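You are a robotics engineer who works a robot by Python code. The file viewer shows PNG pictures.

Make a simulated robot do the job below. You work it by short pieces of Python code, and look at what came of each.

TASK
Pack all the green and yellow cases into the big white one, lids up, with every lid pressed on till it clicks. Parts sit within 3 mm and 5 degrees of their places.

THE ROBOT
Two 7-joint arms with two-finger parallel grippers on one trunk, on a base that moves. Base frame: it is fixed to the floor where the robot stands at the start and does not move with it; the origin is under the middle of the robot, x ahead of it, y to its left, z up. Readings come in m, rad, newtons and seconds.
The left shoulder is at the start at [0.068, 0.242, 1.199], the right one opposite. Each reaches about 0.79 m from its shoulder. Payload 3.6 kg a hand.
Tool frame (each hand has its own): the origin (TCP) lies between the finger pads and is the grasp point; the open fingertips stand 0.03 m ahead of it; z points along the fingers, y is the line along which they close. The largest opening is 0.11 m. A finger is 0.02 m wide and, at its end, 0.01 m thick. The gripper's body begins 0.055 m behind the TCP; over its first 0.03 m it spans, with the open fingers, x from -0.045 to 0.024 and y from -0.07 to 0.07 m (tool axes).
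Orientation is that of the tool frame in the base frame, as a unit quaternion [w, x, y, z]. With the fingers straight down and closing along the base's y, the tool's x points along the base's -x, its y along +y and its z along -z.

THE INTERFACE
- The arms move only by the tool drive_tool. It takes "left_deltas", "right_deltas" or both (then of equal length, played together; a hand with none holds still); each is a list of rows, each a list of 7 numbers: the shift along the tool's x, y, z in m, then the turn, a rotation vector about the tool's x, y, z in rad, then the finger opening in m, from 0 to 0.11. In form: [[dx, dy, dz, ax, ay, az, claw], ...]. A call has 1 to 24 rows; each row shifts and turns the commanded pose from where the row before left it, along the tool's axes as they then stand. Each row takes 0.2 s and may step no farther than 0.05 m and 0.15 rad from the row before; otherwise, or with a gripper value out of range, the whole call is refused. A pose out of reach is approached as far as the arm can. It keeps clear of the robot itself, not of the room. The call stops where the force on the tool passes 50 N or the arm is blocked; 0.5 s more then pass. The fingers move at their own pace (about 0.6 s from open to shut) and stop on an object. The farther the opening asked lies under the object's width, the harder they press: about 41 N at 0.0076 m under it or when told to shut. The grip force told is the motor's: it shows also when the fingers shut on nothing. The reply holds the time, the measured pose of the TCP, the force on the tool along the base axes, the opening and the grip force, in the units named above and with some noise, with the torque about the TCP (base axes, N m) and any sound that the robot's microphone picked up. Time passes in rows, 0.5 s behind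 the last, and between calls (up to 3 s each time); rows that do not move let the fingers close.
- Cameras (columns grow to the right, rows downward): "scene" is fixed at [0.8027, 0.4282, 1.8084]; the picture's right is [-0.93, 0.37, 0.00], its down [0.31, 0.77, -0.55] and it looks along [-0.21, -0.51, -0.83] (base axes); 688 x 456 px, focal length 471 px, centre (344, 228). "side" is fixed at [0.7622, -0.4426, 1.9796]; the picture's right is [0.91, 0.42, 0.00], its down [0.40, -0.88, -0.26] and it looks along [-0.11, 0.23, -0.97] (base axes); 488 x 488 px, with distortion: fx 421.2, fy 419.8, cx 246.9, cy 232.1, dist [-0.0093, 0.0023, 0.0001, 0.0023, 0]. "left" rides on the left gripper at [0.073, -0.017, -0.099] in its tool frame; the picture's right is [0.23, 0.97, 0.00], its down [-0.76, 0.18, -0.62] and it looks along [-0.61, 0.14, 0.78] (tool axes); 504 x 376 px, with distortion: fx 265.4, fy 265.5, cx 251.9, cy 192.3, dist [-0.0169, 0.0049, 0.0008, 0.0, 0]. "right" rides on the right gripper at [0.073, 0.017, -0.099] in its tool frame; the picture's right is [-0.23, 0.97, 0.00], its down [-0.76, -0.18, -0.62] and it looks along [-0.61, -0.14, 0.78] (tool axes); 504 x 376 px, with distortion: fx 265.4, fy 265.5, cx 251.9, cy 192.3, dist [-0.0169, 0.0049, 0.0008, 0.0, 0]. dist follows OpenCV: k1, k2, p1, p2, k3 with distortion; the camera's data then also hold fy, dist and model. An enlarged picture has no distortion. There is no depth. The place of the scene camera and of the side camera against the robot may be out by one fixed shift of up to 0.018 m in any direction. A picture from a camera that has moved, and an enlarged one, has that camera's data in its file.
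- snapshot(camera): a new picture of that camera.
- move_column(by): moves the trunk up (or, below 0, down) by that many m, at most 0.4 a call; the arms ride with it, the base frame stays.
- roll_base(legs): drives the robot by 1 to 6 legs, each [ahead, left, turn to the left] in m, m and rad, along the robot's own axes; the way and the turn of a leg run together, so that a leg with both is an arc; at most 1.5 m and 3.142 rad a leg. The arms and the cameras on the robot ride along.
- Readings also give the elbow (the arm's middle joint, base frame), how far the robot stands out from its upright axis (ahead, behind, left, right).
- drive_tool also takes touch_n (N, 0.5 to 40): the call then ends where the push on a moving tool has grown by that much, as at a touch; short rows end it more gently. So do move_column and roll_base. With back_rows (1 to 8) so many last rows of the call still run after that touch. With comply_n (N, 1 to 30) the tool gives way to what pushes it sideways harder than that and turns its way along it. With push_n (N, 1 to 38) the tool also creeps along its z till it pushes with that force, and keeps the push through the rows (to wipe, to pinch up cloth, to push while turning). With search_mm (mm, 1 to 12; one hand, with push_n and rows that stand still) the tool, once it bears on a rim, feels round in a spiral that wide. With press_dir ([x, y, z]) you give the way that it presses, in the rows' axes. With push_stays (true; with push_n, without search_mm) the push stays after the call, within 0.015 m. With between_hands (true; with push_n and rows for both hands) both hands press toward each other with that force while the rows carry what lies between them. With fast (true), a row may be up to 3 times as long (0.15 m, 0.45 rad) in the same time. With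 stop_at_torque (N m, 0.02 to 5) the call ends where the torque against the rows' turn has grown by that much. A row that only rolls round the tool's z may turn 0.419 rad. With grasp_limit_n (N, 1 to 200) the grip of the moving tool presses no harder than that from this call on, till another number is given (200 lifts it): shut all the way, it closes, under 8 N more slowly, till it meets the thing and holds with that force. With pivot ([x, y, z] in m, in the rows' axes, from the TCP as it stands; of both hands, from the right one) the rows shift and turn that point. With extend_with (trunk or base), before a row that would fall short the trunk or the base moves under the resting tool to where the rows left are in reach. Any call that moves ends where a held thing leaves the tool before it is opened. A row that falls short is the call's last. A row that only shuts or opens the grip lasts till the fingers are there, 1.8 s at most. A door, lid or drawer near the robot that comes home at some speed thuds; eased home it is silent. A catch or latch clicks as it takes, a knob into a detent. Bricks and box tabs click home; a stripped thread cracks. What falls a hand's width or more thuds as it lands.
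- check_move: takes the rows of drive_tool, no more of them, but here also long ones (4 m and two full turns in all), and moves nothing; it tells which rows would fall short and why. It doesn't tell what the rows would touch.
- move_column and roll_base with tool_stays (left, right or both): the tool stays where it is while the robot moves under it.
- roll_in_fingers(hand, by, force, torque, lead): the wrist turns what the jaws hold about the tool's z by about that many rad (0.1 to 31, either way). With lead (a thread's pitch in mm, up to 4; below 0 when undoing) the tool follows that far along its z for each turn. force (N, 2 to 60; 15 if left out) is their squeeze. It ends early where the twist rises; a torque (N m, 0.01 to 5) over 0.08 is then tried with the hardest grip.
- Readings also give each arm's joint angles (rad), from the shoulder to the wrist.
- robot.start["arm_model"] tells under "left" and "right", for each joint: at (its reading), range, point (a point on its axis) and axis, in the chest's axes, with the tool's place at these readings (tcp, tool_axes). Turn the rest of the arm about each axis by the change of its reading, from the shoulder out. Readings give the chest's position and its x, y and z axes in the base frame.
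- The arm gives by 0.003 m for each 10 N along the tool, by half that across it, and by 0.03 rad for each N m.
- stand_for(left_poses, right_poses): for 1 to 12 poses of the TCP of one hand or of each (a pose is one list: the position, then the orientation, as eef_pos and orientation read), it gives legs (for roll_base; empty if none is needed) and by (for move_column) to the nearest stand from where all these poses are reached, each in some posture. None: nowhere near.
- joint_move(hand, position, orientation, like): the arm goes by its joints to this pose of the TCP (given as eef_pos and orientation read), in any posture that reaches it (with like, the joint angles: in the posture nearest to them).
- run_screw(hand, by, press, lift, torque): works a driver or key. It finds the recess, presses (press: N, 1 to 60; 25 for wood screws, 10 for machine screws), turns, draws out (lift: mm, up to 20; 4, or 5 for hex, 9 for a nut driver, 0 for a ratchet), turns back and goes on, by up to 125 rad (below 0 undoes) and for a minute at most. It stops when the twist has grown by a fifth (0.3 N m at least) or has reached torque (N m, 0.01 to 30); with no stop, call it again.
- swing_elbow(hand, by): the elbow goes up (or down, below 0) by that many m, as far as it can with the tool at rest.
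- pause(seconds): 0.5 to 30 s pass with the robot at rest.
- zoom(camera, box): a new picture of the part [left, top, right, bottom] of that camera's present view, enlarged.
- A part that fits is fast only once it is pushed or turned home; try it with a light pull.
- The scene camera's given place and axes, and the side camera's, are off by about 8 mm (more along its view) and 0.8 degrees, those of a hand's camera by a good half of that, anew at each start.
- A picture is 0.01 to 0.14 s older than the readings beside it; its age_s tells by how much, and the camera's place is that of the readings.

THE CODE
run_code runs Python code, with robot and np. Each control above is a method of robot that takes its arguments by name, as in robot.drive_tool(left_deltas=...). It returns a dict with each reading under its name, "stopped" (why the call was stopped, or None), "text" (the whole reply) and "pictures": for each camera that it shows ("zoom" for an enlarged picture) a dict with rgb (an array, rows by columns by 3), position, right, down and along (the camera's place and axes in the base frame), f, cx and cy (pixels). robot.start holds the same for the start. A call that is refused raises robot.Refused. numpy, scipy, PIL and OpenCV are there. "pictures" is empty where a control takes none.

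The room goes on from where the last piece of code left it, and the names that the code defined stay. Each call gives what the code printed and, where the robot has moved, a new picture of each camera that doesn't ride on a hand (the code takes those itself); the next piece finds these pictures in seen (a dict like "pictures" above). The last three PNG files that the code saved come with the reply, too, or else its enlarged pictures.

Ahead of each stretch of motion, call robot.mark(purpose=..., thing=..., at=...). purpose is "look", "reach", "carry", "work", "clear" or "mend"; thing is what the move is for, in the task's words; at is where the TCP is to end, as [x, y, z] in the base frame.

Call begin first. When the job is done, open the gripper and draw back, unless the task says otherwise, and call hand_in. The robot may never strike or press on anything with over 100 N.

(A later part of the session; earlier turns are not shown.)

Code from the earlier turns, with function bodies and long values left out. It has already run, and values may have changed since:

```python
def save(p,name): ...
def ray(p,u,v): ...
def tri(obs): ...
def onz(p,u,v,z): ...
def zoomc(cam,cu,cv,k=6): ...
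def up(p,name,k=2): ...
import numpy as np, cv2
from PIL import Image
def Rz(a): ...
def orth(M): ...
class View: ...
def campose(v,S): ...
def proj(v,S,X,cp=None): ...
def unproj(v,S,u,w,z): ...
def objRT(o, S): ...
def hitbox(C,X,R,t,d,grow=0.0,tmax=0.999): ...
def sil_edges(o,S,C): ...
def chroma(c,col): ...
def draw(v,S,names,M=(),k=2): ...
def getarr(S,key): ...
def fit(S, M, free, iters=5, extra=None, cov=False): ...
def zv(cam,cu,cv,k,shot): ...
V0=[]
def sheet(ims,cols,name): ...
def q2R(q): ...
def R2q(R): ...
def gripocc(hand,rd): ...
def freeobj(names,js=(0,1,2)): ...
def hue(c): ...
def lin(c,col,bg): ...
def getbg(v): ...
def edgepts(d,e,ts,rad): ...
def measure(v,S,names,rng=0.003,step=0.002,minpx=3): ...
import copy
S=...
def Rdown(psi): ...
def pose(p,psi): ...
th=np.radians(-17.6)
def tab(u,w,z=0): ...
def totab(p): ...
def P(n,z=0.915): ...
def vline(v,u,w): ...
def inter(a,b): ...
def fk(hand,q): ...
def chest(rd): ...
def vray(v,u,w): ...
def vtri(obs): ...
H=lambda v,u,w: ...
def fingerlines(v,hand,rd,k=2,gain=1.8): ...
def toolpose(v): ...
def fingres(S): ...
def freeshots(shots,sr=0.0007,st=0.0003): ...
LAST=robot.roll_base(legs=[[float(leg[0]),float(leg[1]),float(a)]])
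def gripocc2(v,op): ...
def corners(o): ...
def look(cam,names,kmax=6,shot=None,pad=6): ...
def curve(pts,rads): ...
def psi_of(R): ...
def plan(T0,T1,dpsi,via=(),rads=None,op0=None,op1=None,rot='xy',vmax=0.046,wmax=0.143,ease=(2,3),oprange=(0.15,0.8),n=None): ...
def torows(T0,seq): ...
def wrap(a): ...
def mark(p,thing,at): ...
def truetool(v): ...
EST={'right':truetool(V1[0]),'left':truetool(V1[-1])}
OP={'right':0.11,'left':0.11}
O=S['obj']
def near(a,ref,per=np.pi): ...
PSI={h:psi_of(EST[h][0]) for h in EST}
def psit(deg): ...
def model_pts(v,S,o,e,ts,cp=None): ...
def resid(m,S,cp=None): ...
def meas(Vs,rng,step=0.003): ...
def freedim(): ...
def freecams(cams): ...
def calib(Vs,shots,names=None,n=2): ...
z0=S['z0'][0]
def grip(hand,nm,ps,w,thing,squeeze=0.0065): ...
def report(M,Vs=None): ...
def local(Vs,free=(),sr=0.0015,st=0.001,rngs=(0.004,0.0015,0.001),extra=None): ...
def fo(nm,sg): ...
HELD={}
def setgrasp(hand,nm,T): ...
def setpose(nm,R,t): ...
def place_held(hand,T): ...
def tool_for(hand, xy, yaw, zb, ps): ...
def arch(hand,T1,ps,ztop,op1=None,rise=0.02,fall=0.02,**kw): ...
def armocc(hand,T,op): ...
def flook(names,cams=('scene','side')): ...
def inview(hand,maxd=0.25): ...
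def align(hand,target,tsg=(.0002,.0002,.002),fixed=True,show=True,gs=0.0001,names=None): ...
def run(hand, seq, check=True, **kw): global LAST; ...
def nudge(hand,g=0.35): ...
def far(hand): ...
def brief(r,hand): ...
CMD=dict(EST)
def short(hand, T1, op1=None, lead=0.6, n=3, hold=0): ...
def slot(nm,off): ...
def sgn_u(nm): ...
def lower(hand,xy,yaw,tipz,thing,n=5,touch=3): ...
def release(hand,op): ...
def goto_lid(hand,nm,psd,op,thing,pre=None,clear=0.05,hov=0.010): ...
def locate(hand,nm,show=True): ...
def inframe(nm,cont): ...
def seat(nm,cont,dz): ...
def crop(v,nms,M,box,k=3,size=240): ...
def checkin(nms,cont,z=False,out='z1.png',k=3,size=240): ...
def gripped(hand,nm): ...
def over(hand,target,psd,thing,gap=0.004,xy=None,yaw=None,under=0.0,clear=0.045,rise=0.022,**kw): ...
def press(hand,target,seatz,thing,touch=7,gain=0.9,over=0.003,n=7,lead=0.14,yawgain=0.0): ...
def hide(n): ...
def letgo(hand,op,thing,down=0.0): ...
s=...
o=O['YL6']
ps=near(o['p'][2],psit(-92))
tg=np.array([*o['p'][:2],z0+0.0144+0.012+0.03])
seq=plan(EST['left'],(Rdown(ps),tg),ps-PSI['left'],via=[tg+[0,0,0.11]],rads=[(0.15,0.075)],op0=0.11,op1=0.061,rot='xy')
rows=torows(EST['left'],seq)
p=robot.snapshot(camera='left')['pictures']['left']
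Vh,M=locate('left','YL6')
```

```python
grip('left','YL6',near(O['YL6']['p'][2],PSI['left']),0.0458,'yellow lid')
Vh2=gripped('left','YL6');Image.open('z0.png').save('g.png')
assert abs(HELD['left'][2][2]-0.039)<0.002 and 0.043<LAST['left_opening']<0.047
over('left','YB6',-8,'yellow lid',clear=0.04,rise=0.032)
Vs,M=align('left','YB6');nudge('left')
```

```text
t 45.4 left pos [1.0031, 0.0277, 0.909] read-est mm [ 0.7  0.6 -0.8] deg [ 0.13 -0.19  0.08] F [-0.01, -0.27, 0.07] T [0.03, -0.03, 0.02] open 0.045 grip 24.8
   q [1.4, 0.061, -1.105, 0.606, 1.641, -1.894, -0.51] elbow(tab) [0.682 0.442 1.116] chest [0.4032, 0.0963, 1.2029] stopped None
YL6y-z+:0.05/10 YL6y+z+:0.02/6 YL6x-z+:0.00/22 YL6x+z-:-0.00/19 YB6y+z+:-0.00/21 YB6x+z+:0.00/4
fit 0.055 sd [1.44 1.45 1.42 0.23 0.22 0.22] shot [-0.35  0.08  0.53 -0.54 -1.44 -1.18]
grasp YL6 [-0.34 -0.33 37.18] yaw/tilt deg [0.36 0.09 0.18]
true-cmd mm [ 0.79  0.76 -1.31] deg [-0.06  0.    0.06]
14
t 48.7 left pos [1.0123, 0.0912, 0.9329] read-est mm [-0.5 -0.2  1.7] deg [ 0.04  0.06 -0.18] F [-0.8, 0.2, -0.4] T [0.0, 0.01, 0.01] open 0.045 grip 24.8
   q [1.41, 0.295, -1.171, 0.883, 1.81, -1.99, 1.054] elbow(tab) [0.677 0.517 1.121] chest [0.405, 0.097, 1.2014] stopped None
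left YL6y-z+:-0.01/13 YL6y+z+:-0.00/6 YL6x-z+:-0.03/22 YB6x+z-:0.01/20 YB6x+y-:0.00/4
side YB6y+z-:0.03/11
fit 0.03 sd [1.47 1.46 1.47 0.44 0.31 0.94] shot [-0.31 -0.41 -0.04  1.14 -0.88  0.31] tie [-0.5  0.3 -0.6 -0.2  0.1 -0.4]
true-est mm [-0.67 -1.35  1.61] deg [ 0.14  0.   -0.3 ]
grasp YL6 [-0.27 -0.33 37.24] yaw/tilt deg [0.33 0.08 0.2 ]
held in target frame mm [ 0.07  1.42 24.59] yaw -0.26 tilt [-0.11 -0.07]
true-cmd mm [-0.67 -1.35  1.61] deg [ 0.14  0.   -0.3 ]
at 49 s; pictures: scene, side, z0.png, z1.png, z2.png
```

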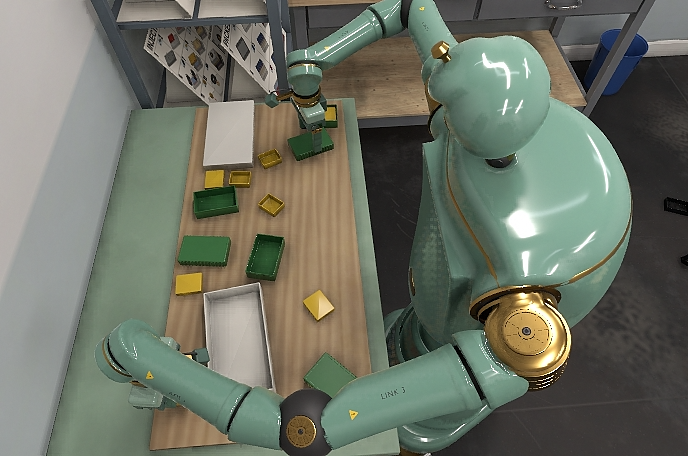

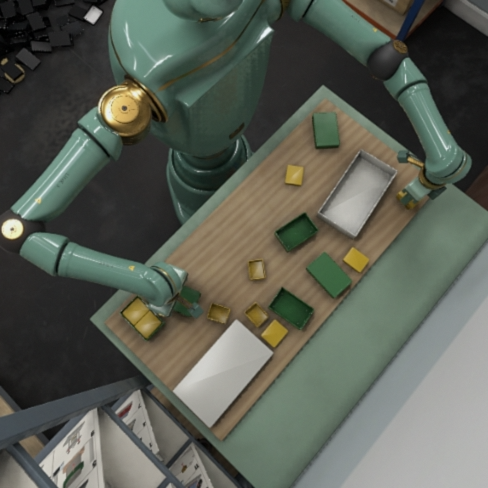

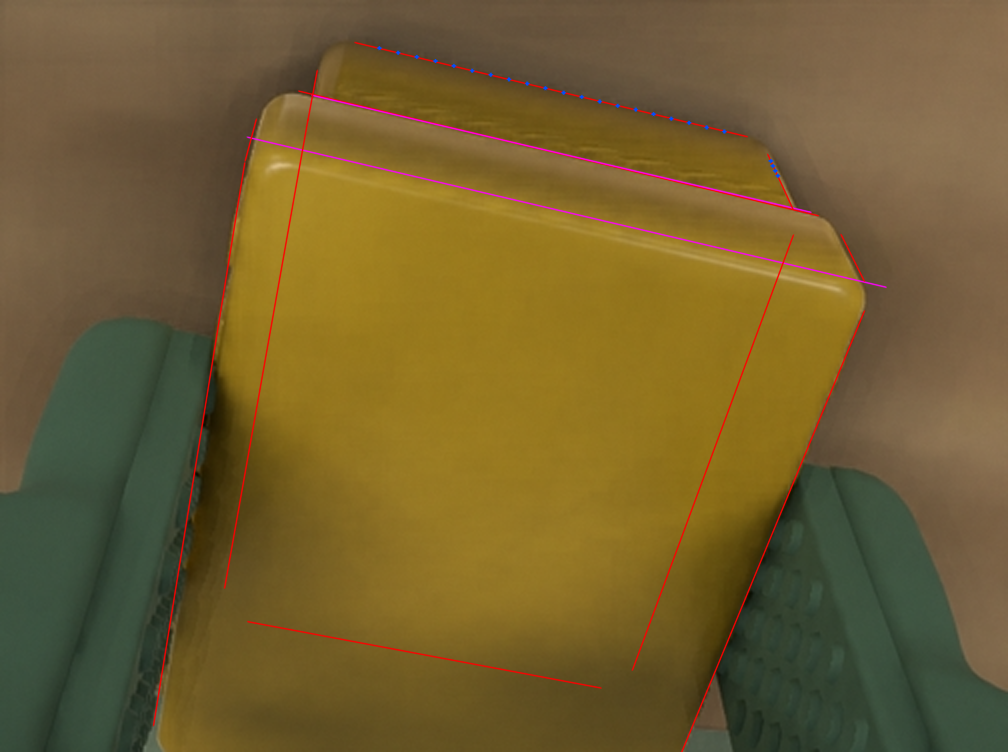

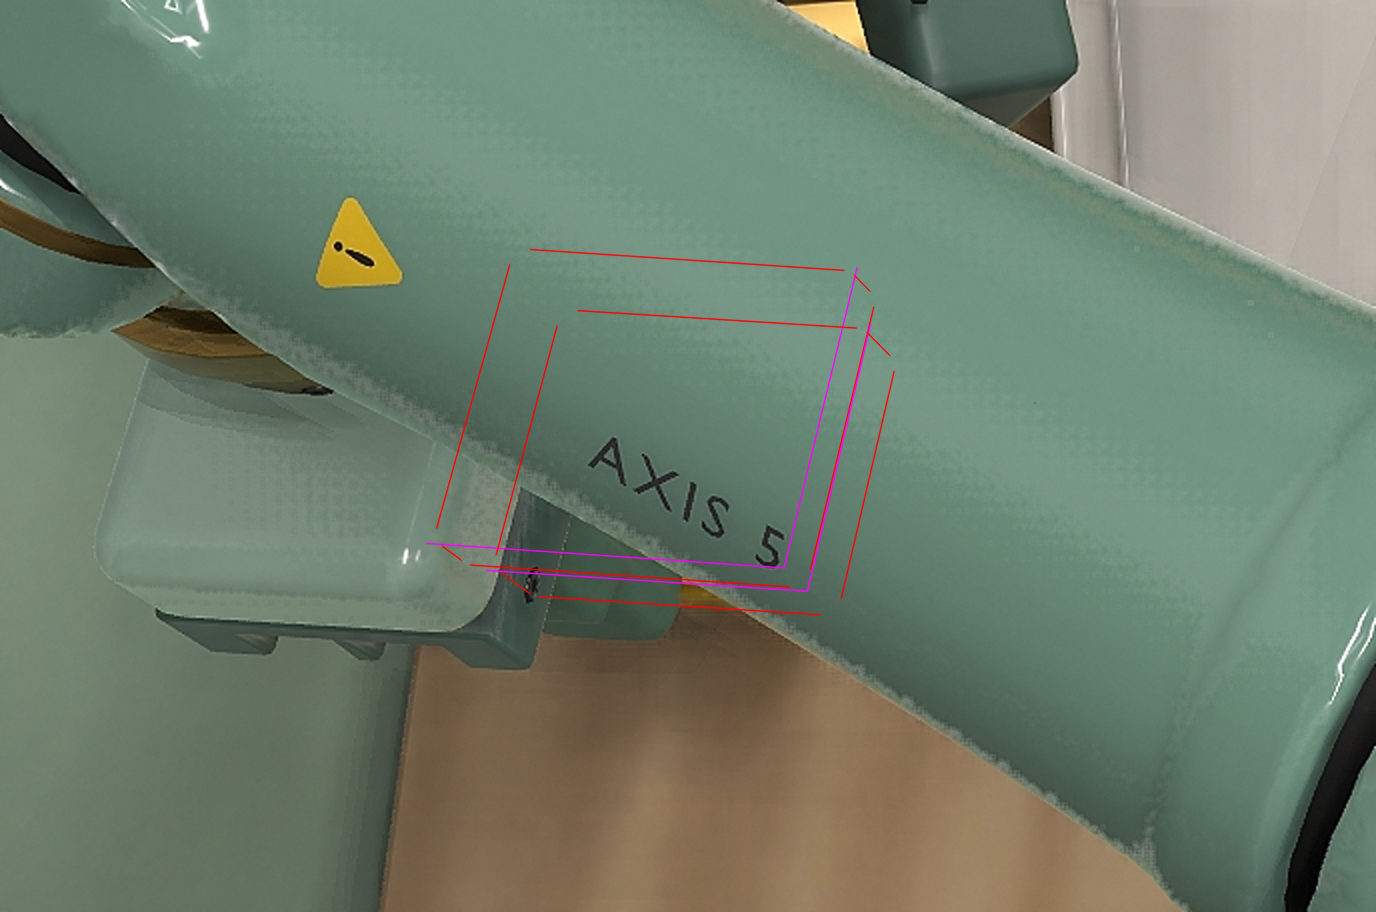

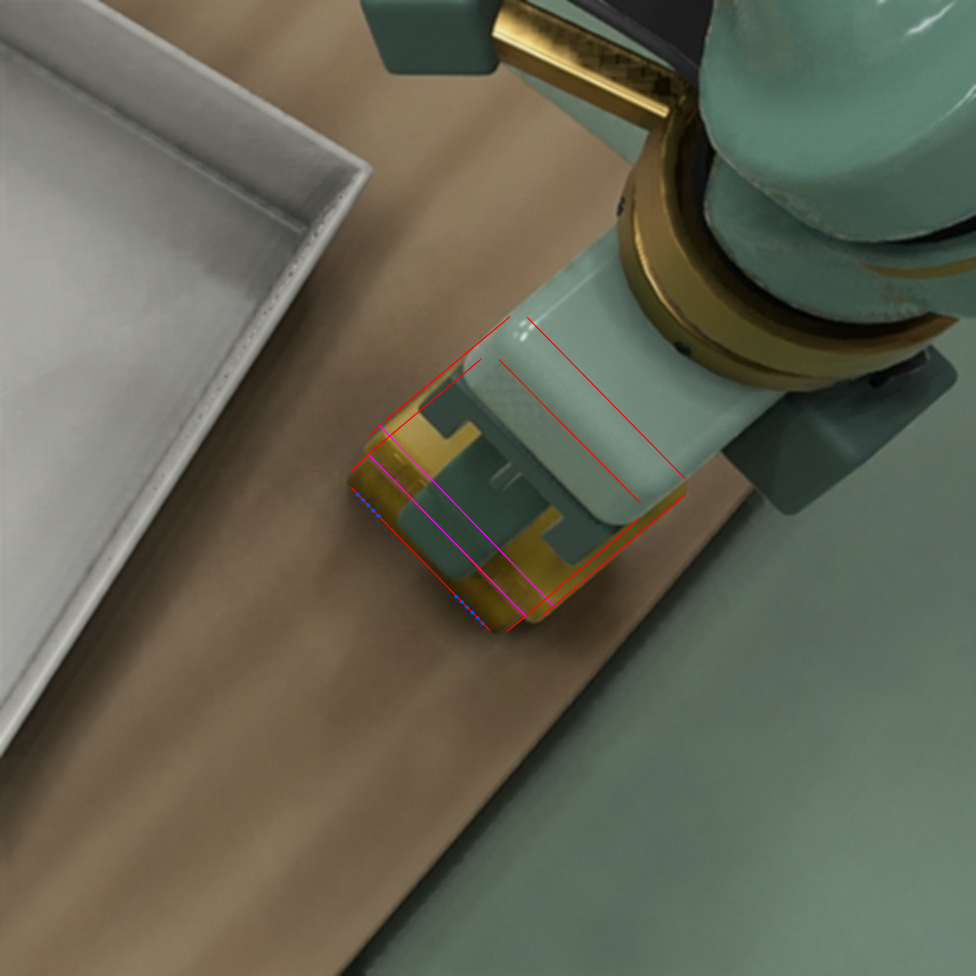

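```python
r=press('left','YB6',0.006,'yellow lid',gain=0.8,lead=0.14,yawgain=0.5)
p=robot.snapshot(camera='left')['pictures']['left'];up(p,'z1.png')
place_held('left',toolpose(View(p,'left','x')));inframe('YL6','YB6')
a=zoomc('side',408,198);up(a,'z2.png')
```

```text
t 50.1 left pos [1.0133, 0.0906, 0.9252] read-est mm [ 0.6 -0.5 14. ] deg [-0.1   0.05  0.35] F [0.1, 0.0, 0.1] T [-0.01, -0.02, -0.01] open 0.045 grip 25.3
   q [1.4, 0.288, -1.168, 0.862, 1.789, -1.969, 1.037] elbow(tab) [0.675 0.514 1.119] chest [0.4047, 0.0969, 1.2014] stopped stopped in row 5 (left hand): the force on the tool changed by as much as was asked; the commanded pose now lies on the row's line, as far along as the tool got
   >> stopped in row 5 (left hand) : the force on the tool changed by as much as was asked; the commanded pose now lies on the row's line, as far along as the tool got
YL6 in YB6 [-0.37 -1.01 16.27] yaw 0.35 tilt [-0.07  0.  ]
at 50 s; pictures: scene, side, z1.png, z2.png
```

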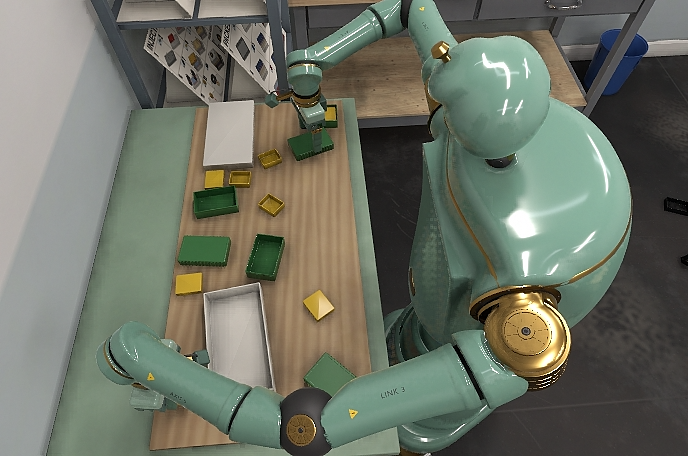

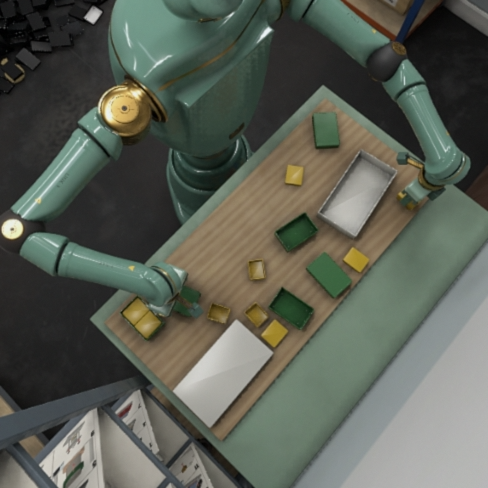

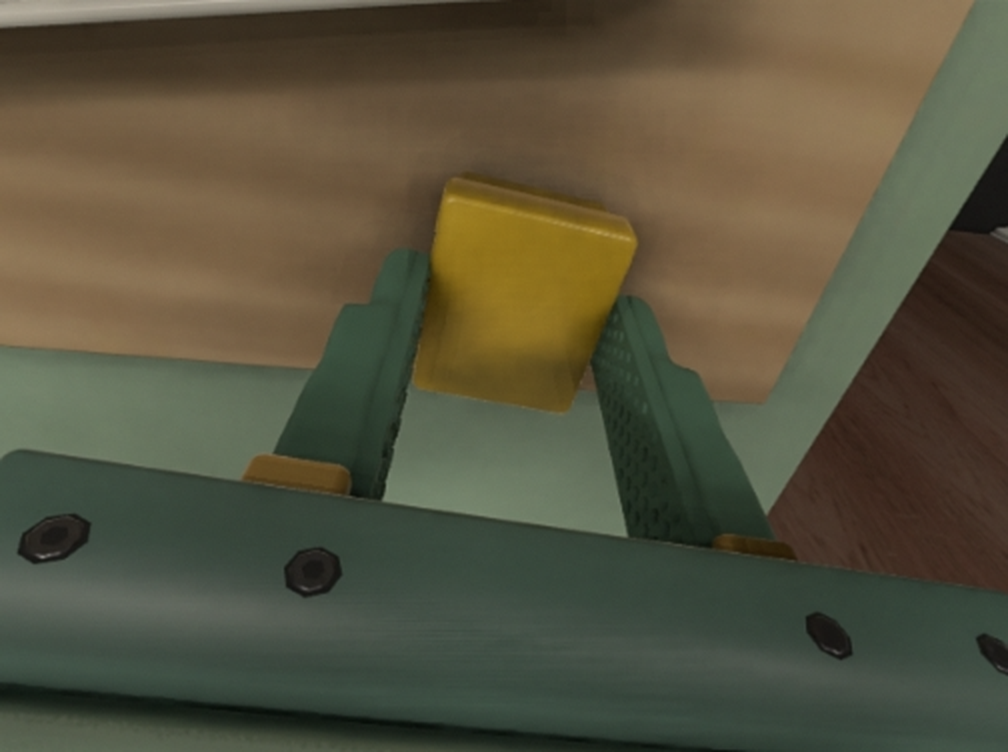

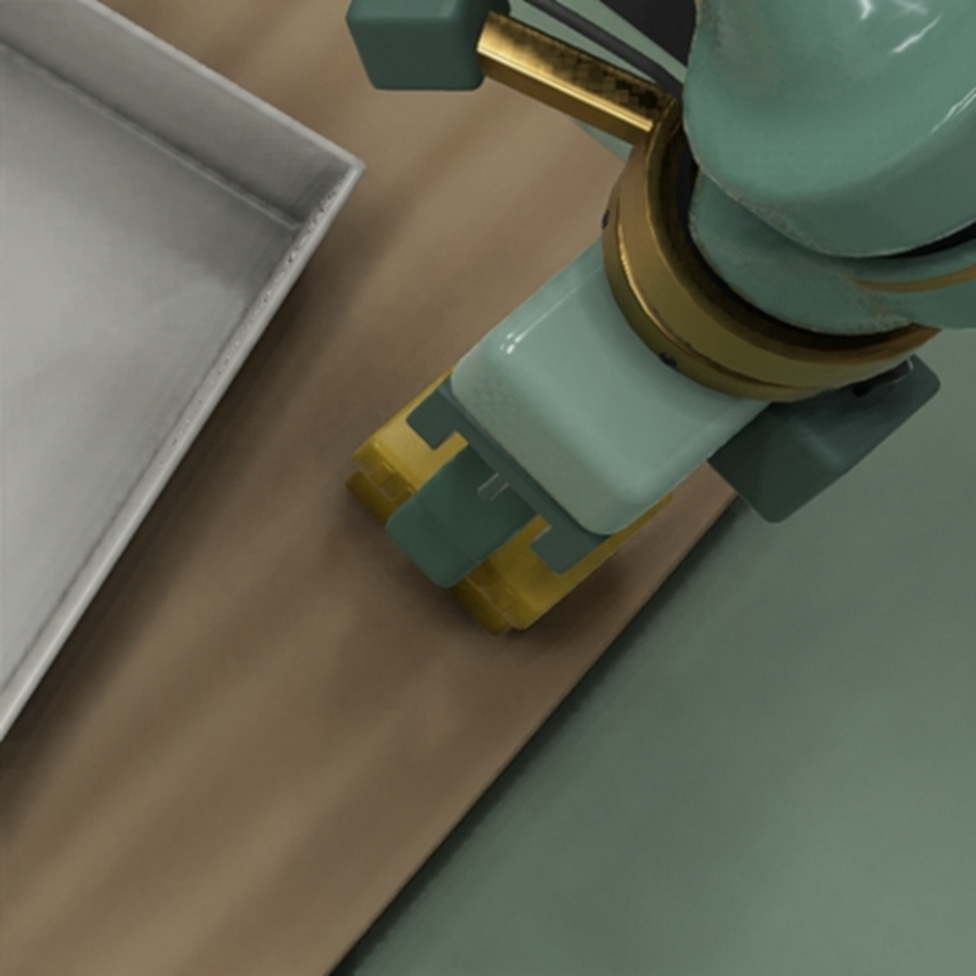

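```python
Vs,M=align('left','YB6',tsg=(.0005,.0005,.005),fixed=True)
```

```text
left YL6y-z+:0.06/13 YL6y+z+:0.04/7 YL6x-z+:-0.06/22 YB6x+z-:-0.00/4
fit 0.054 sd [1.5  1.47 1.5  0.65 0.93 0.96] shot [ 0.09  0.22  0.04 -0.63  0.3  -0.21] tie [-1.   0.3 -0.4 -0.   0.5 -0.1]
true-est mm [-0.37  1.84 -0.95] deg [-0.06 -0.04  0.48]
grasp YL6 [-0.16 -0.34 37.27] yaw/tilt deg [0.32 0.04 0.2 ]
held in target frame mm [ 0.64 -1.   16.01] yaw 0.37 tilt [-0.07 -0.06]
at 50 s; pictures: z0.png, z1.png, z2.png
```

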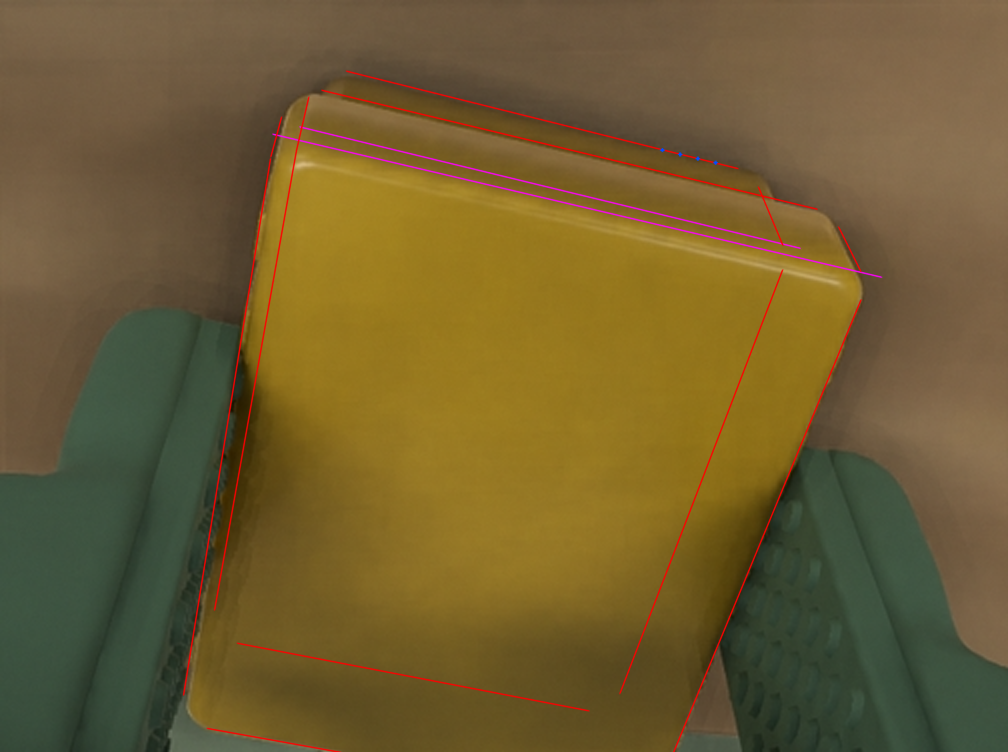

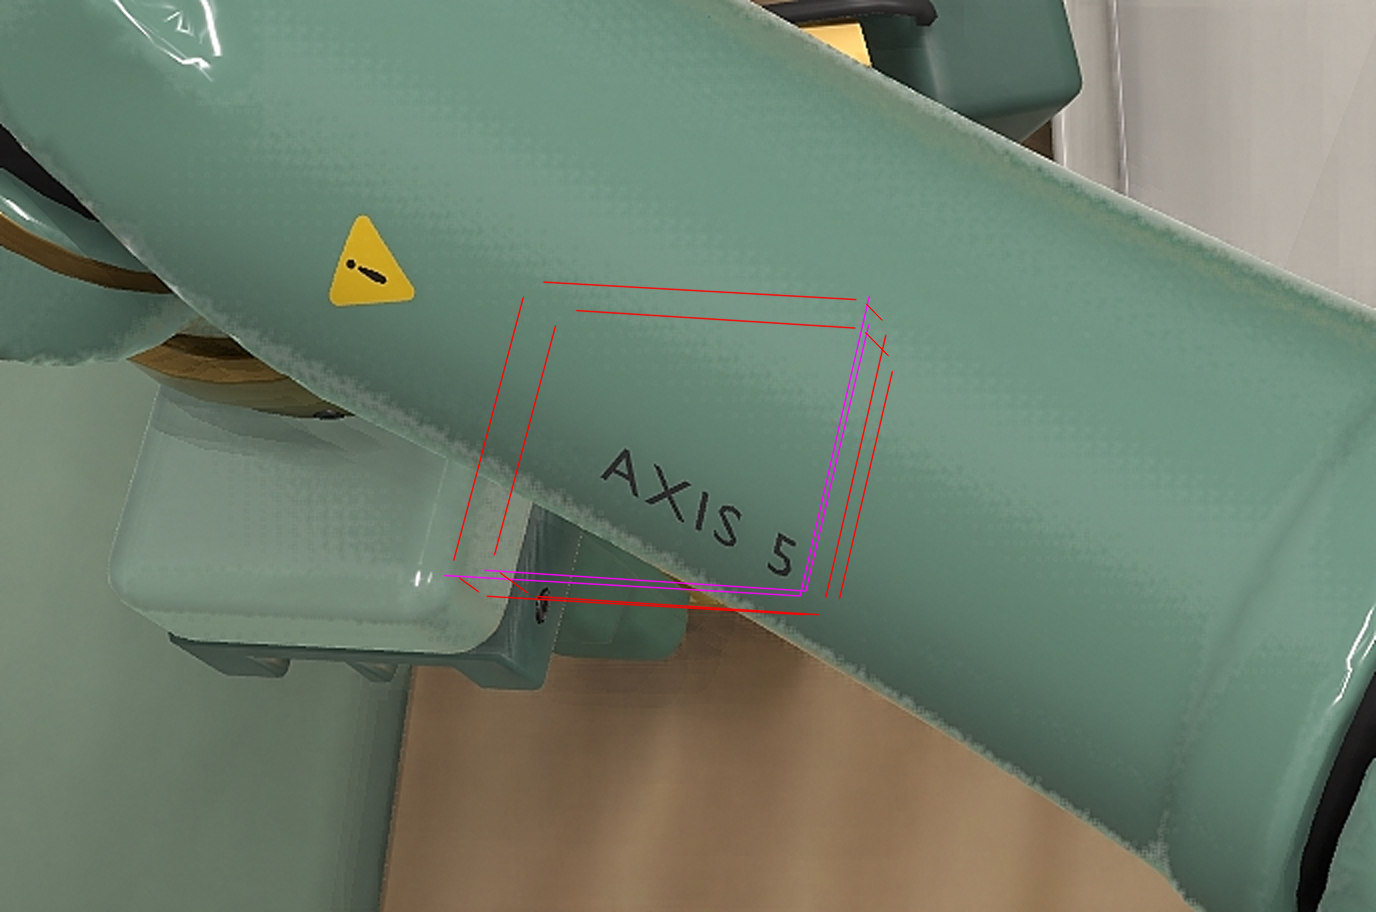

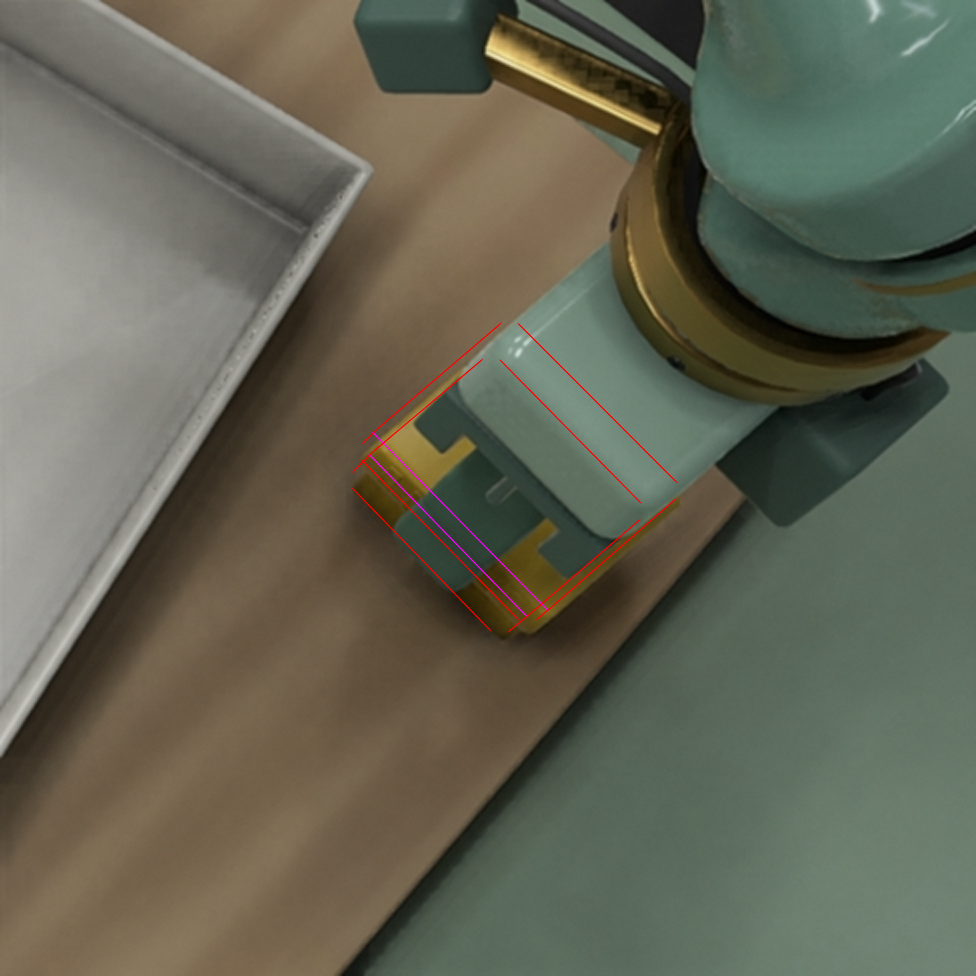

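```python
sh=Vs[0].shot
a=zv('left',242,98,6,sh);b=zv('left',298,110,6,sh)
def bright(v,nms,k=2,g=1.7,lines=True):
    w=copy.copy(v);w.rgb=np.clip(v.rgb*g,0,255).astype(np.uint8);return draw(w,S,nms if lines else [],k=k)
sheet([bright(a,['YB6','YL6']),bright(b,['YB6','YL6'])],1,'z0.png')
old=V0[22];uv,_=proj(old,S,objRT(O['YB6'],S)[1])
new=[v for v in Vs if v.cam=='side' and v.names==['YB6']][0]
def cr(v,c,h=90,k=5,g=1.6,nms=()):
    im=bright(v,nms,k,g);uv,_=proj(v,S,c);x,y=np.round((uv[0]+.5)*k).astype(int);im=cv2.copyMakeBorder(im,h*k,h*k,h*k,h*k,cv2.BORDER_CONSTANT);return im[y:y+2*h*k,x:x+2*h*k]
c=objRT(O['YB6'],S)[1]
sheet([cr(old,c,nms=['YB6']),cr(new,c,nms=['YB6','YL6'])],2,'z1.png')
```

```text
at 50 s; pictures: z0.png, z1.png
```

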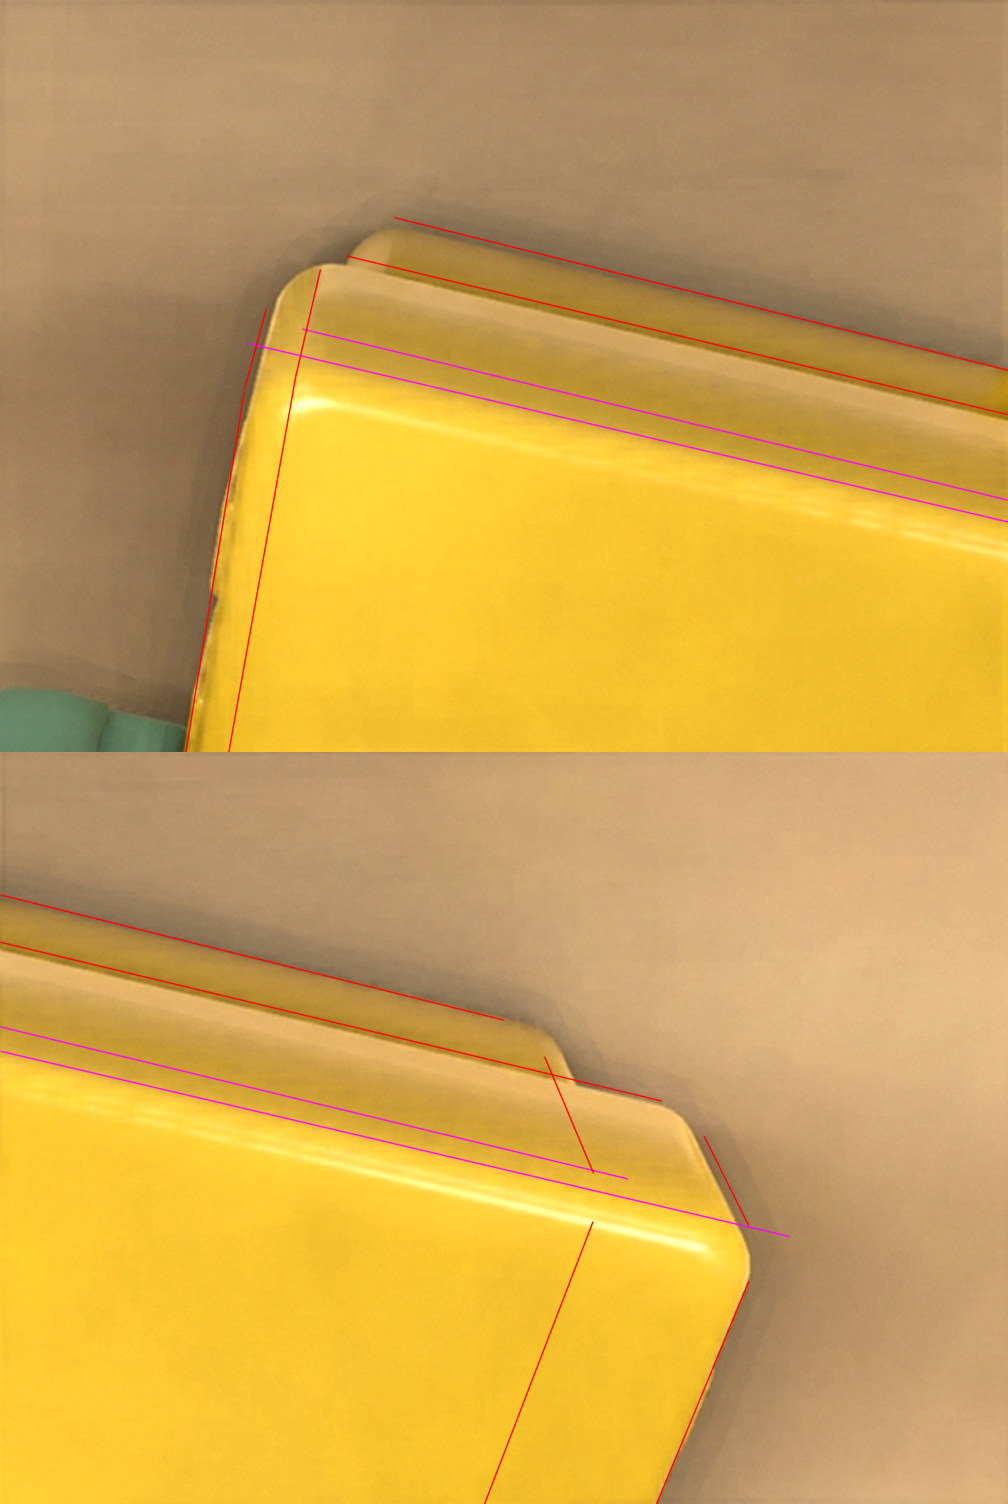

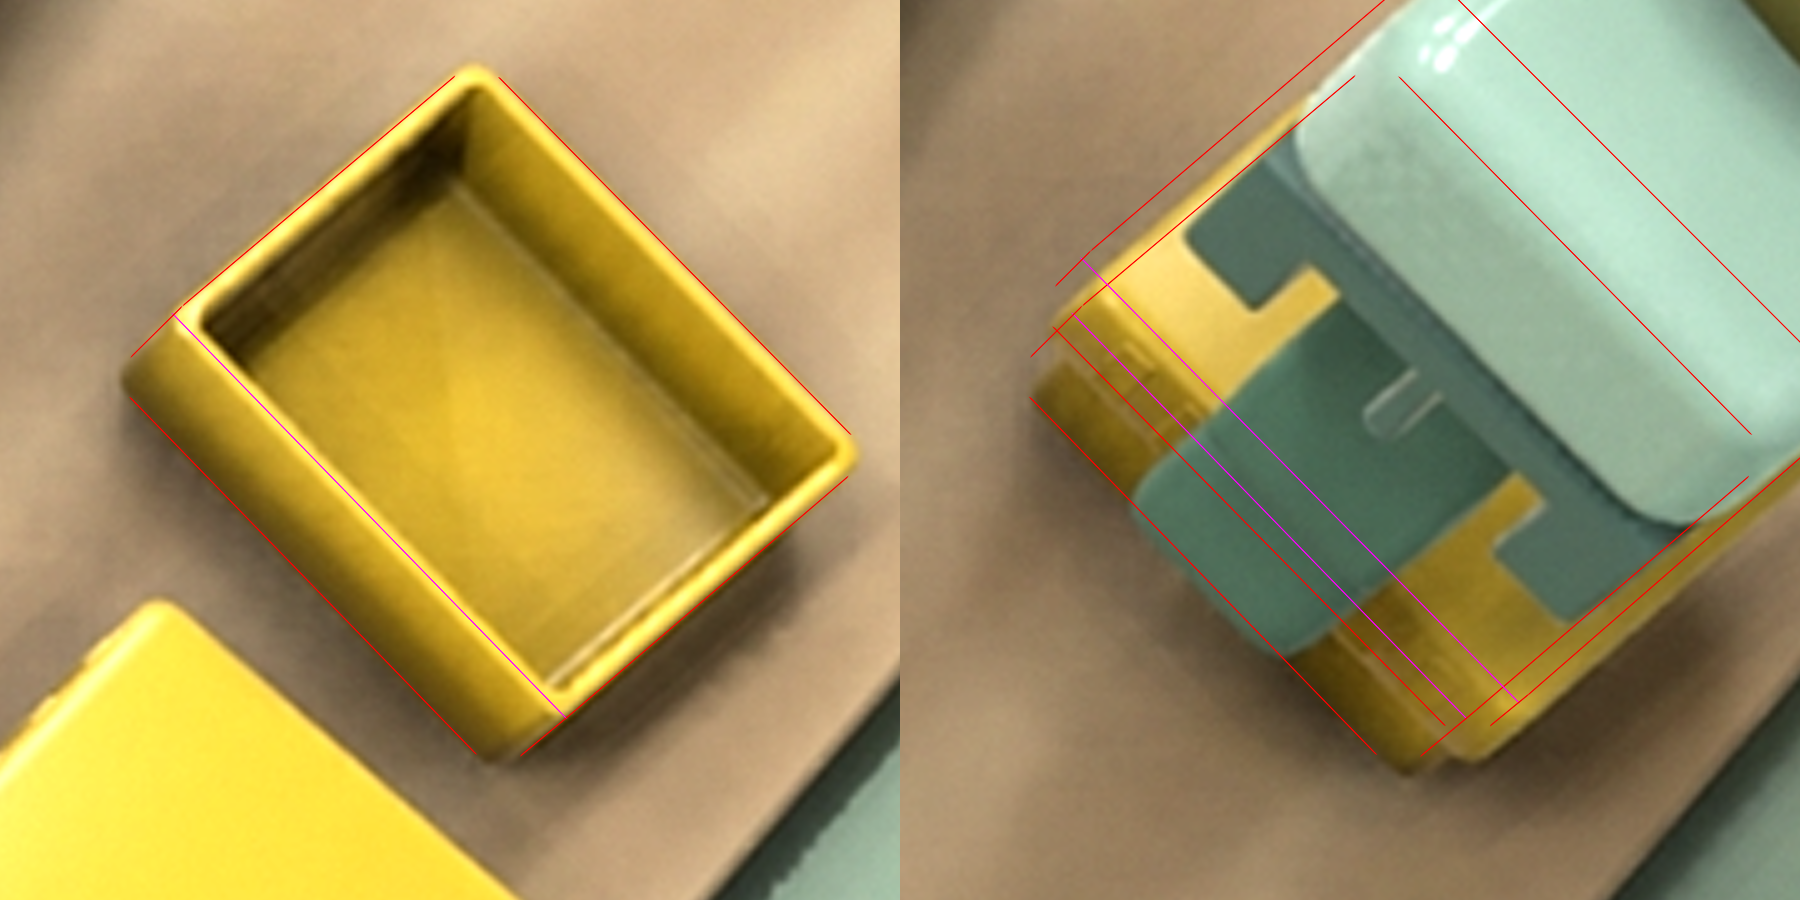

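```python
R,t=EST['left'];CMD['left']=(CMD['left'][0],t.copy())
T1=(R,t-[0,0,0.0125]);mark('work','yellow lid',T1[1]+[0,0,0.002])
r=run('left',short('left',T1,n=6),touch_n=10)
p=robot.snapshot(camera='left')['pictures']['left'];up(p,'z1.png')
place_held('left',toolpose(View(p,'left','x')));inframe('YL6','YB6')
a=zoomc('side',408,198);up(a,'z2.png')
```

```text
t 51.7 left pos [1.0148, 0.0919, 0.9153] read-est mm [ 1.9 -0.5  3.5] deg [-0.06 -0.02 -0.13] F [0.3, -0.8, 6.2] T [-0.05, -0.04, -0.01] open 0.045 grip 24.7
   q [1.382, 0.29, -1.168, 0.857, 1.766, -1.939, 1.018] elbow(tab) [0.675 0.516 1.115] chest [0.4045, 0.0968, 1.2015] stopped None
   >> heard : snap
YL6 in YB6 [ 0.89 -1.36  6.07] yaw 0.36 tilt [0.03 0.09]
at 52 s; pictures: scene, side, z1.png, z2.png
```

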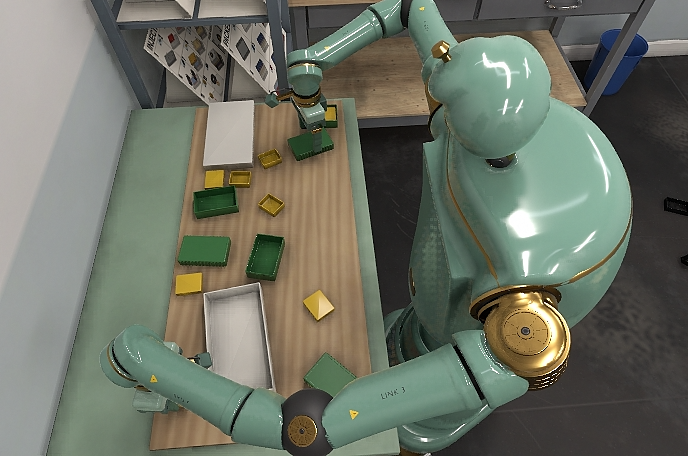

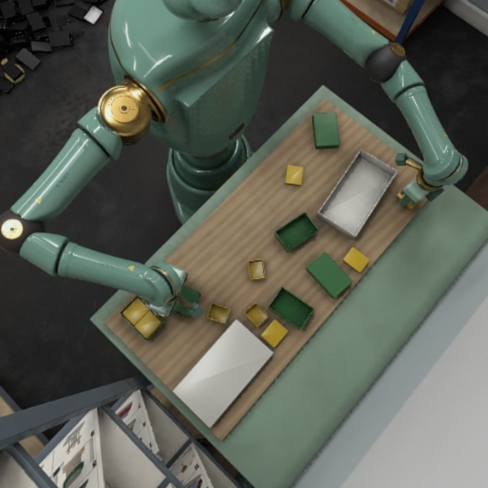

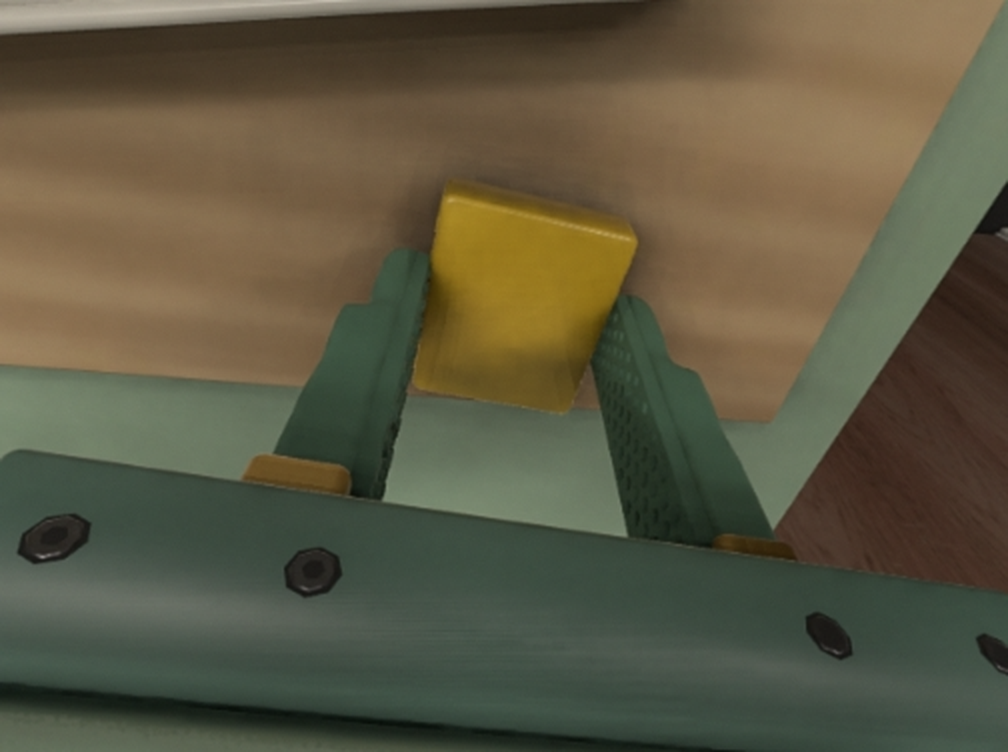

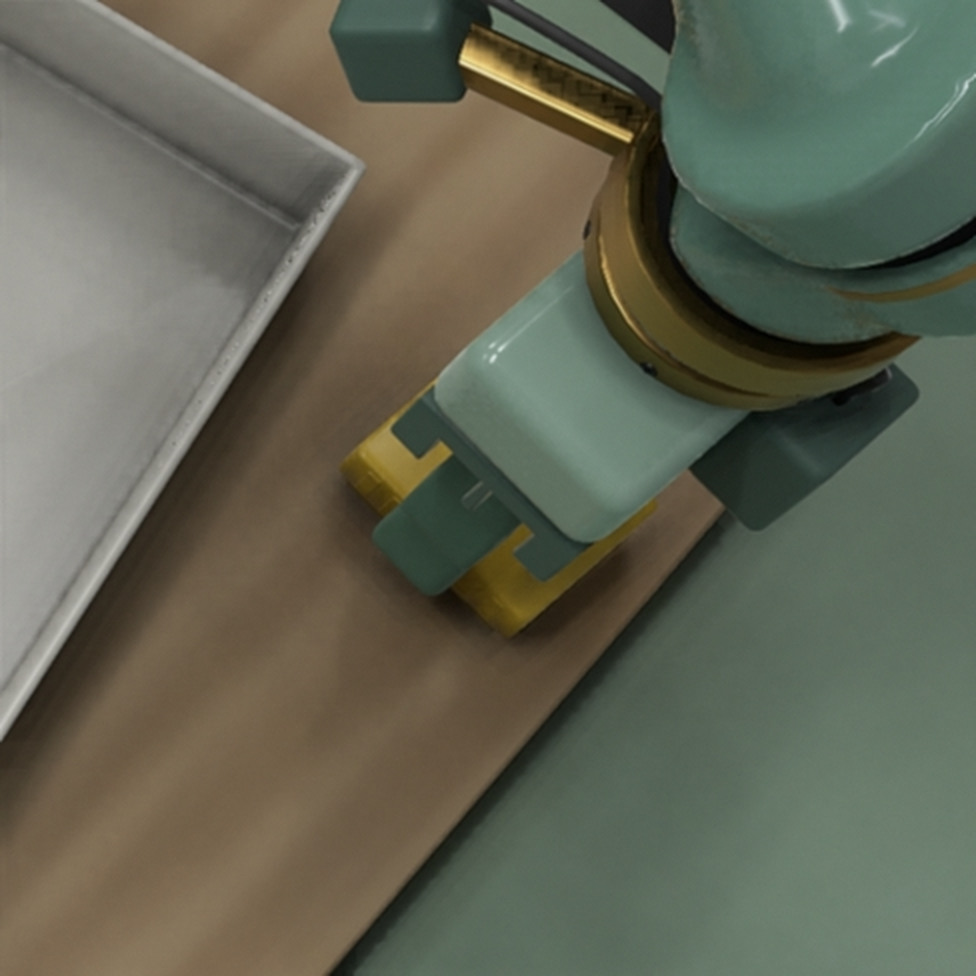

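```python
hide('YB6')
def sgn_w(nm): return np.sign(np.sin(O[nm]['p'][2]-th))
over('left','GB3',-13,'yellow case',gap=0.002,xy=slot('GB3',0.024*sgn_w('GB3')),yaw=O['GB3']['p'][2]+np.pi/2,under=0.0065,rise=0.045,clear=0.056)
Vs,M=align('left','GB3',fixed=True);nudge('left')
```

```text
11
t 54.5 left pos [0.7827, -0.1125, 0.9477] read-est mm [ 1.1 -2.5  1.3] deg [0.2  0.2  0.29] F [0.2, -0.4, 0.2] T [0.02, -0.05, 0.02] open 0.045 grip 24.4
   q [1.433, -0.073, -1.396, 1.255, 1.943, -2.054, 1.77] elbow(tab) [0.676 0.397 1.118] chest [0.4049, 0.0969, 1.2014] stopped None
left YB4y-z-:0.16/25 YB4x+z-:0.06/6 YB4x-y-:-0.12/4 GB2y-z-:-0.27/13 GB2x+z-:0.01/24 GB3y-z+:-0.02/3 GB3y+z-:-0.12/40 GB3x-z+:0.12/32 GB3x+z+:0.03/3 GB3x-y+:-0.03/14 GB3x+y+:-0.02/14 GL2y-z+:0.50/2 GL2x+z-:-0.01/15 GL2x+y-:0.33/11 YL4x+z-:0.02/18 YL6y-z+:0.01/13 YL6x-z+:-0.03/22 WBy-z+:-0.17/11 WBy+z-:-0.31/16
side GB3y-z-:-0.10/35 GB3y+z+:0.18/8 GB3x-z-:-0.35/32 GB3x-y+:-0.45/14
fit 0.117 sd [0.84 0.86 0.76 0.2  0.22 0.13] shot [ 1.12 -1.04 -0.47  0.22 -0.94 -0.81] tie [-0.3  0.3 -0.3 -0.1  0.4  0.5]
true-est mm [ 0.31 -2.95  0.9 ] deg [0.11 0.02 0.28]
grasp YL6 [-0.11 -0.33 37.31] yaw/tilt deg [0.37 0.01 0.21]
held in target frame mm [21.98 -1.65 39.05] yaw 0.33 tilt [-0.07 -0.11]
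true-cmd mm [ 0.31 -2.95  0.9 ] deg [0.11 0.02 0.28]
at 54 s; pictures: scene, side, z0.png, z1.png, z2.png
```

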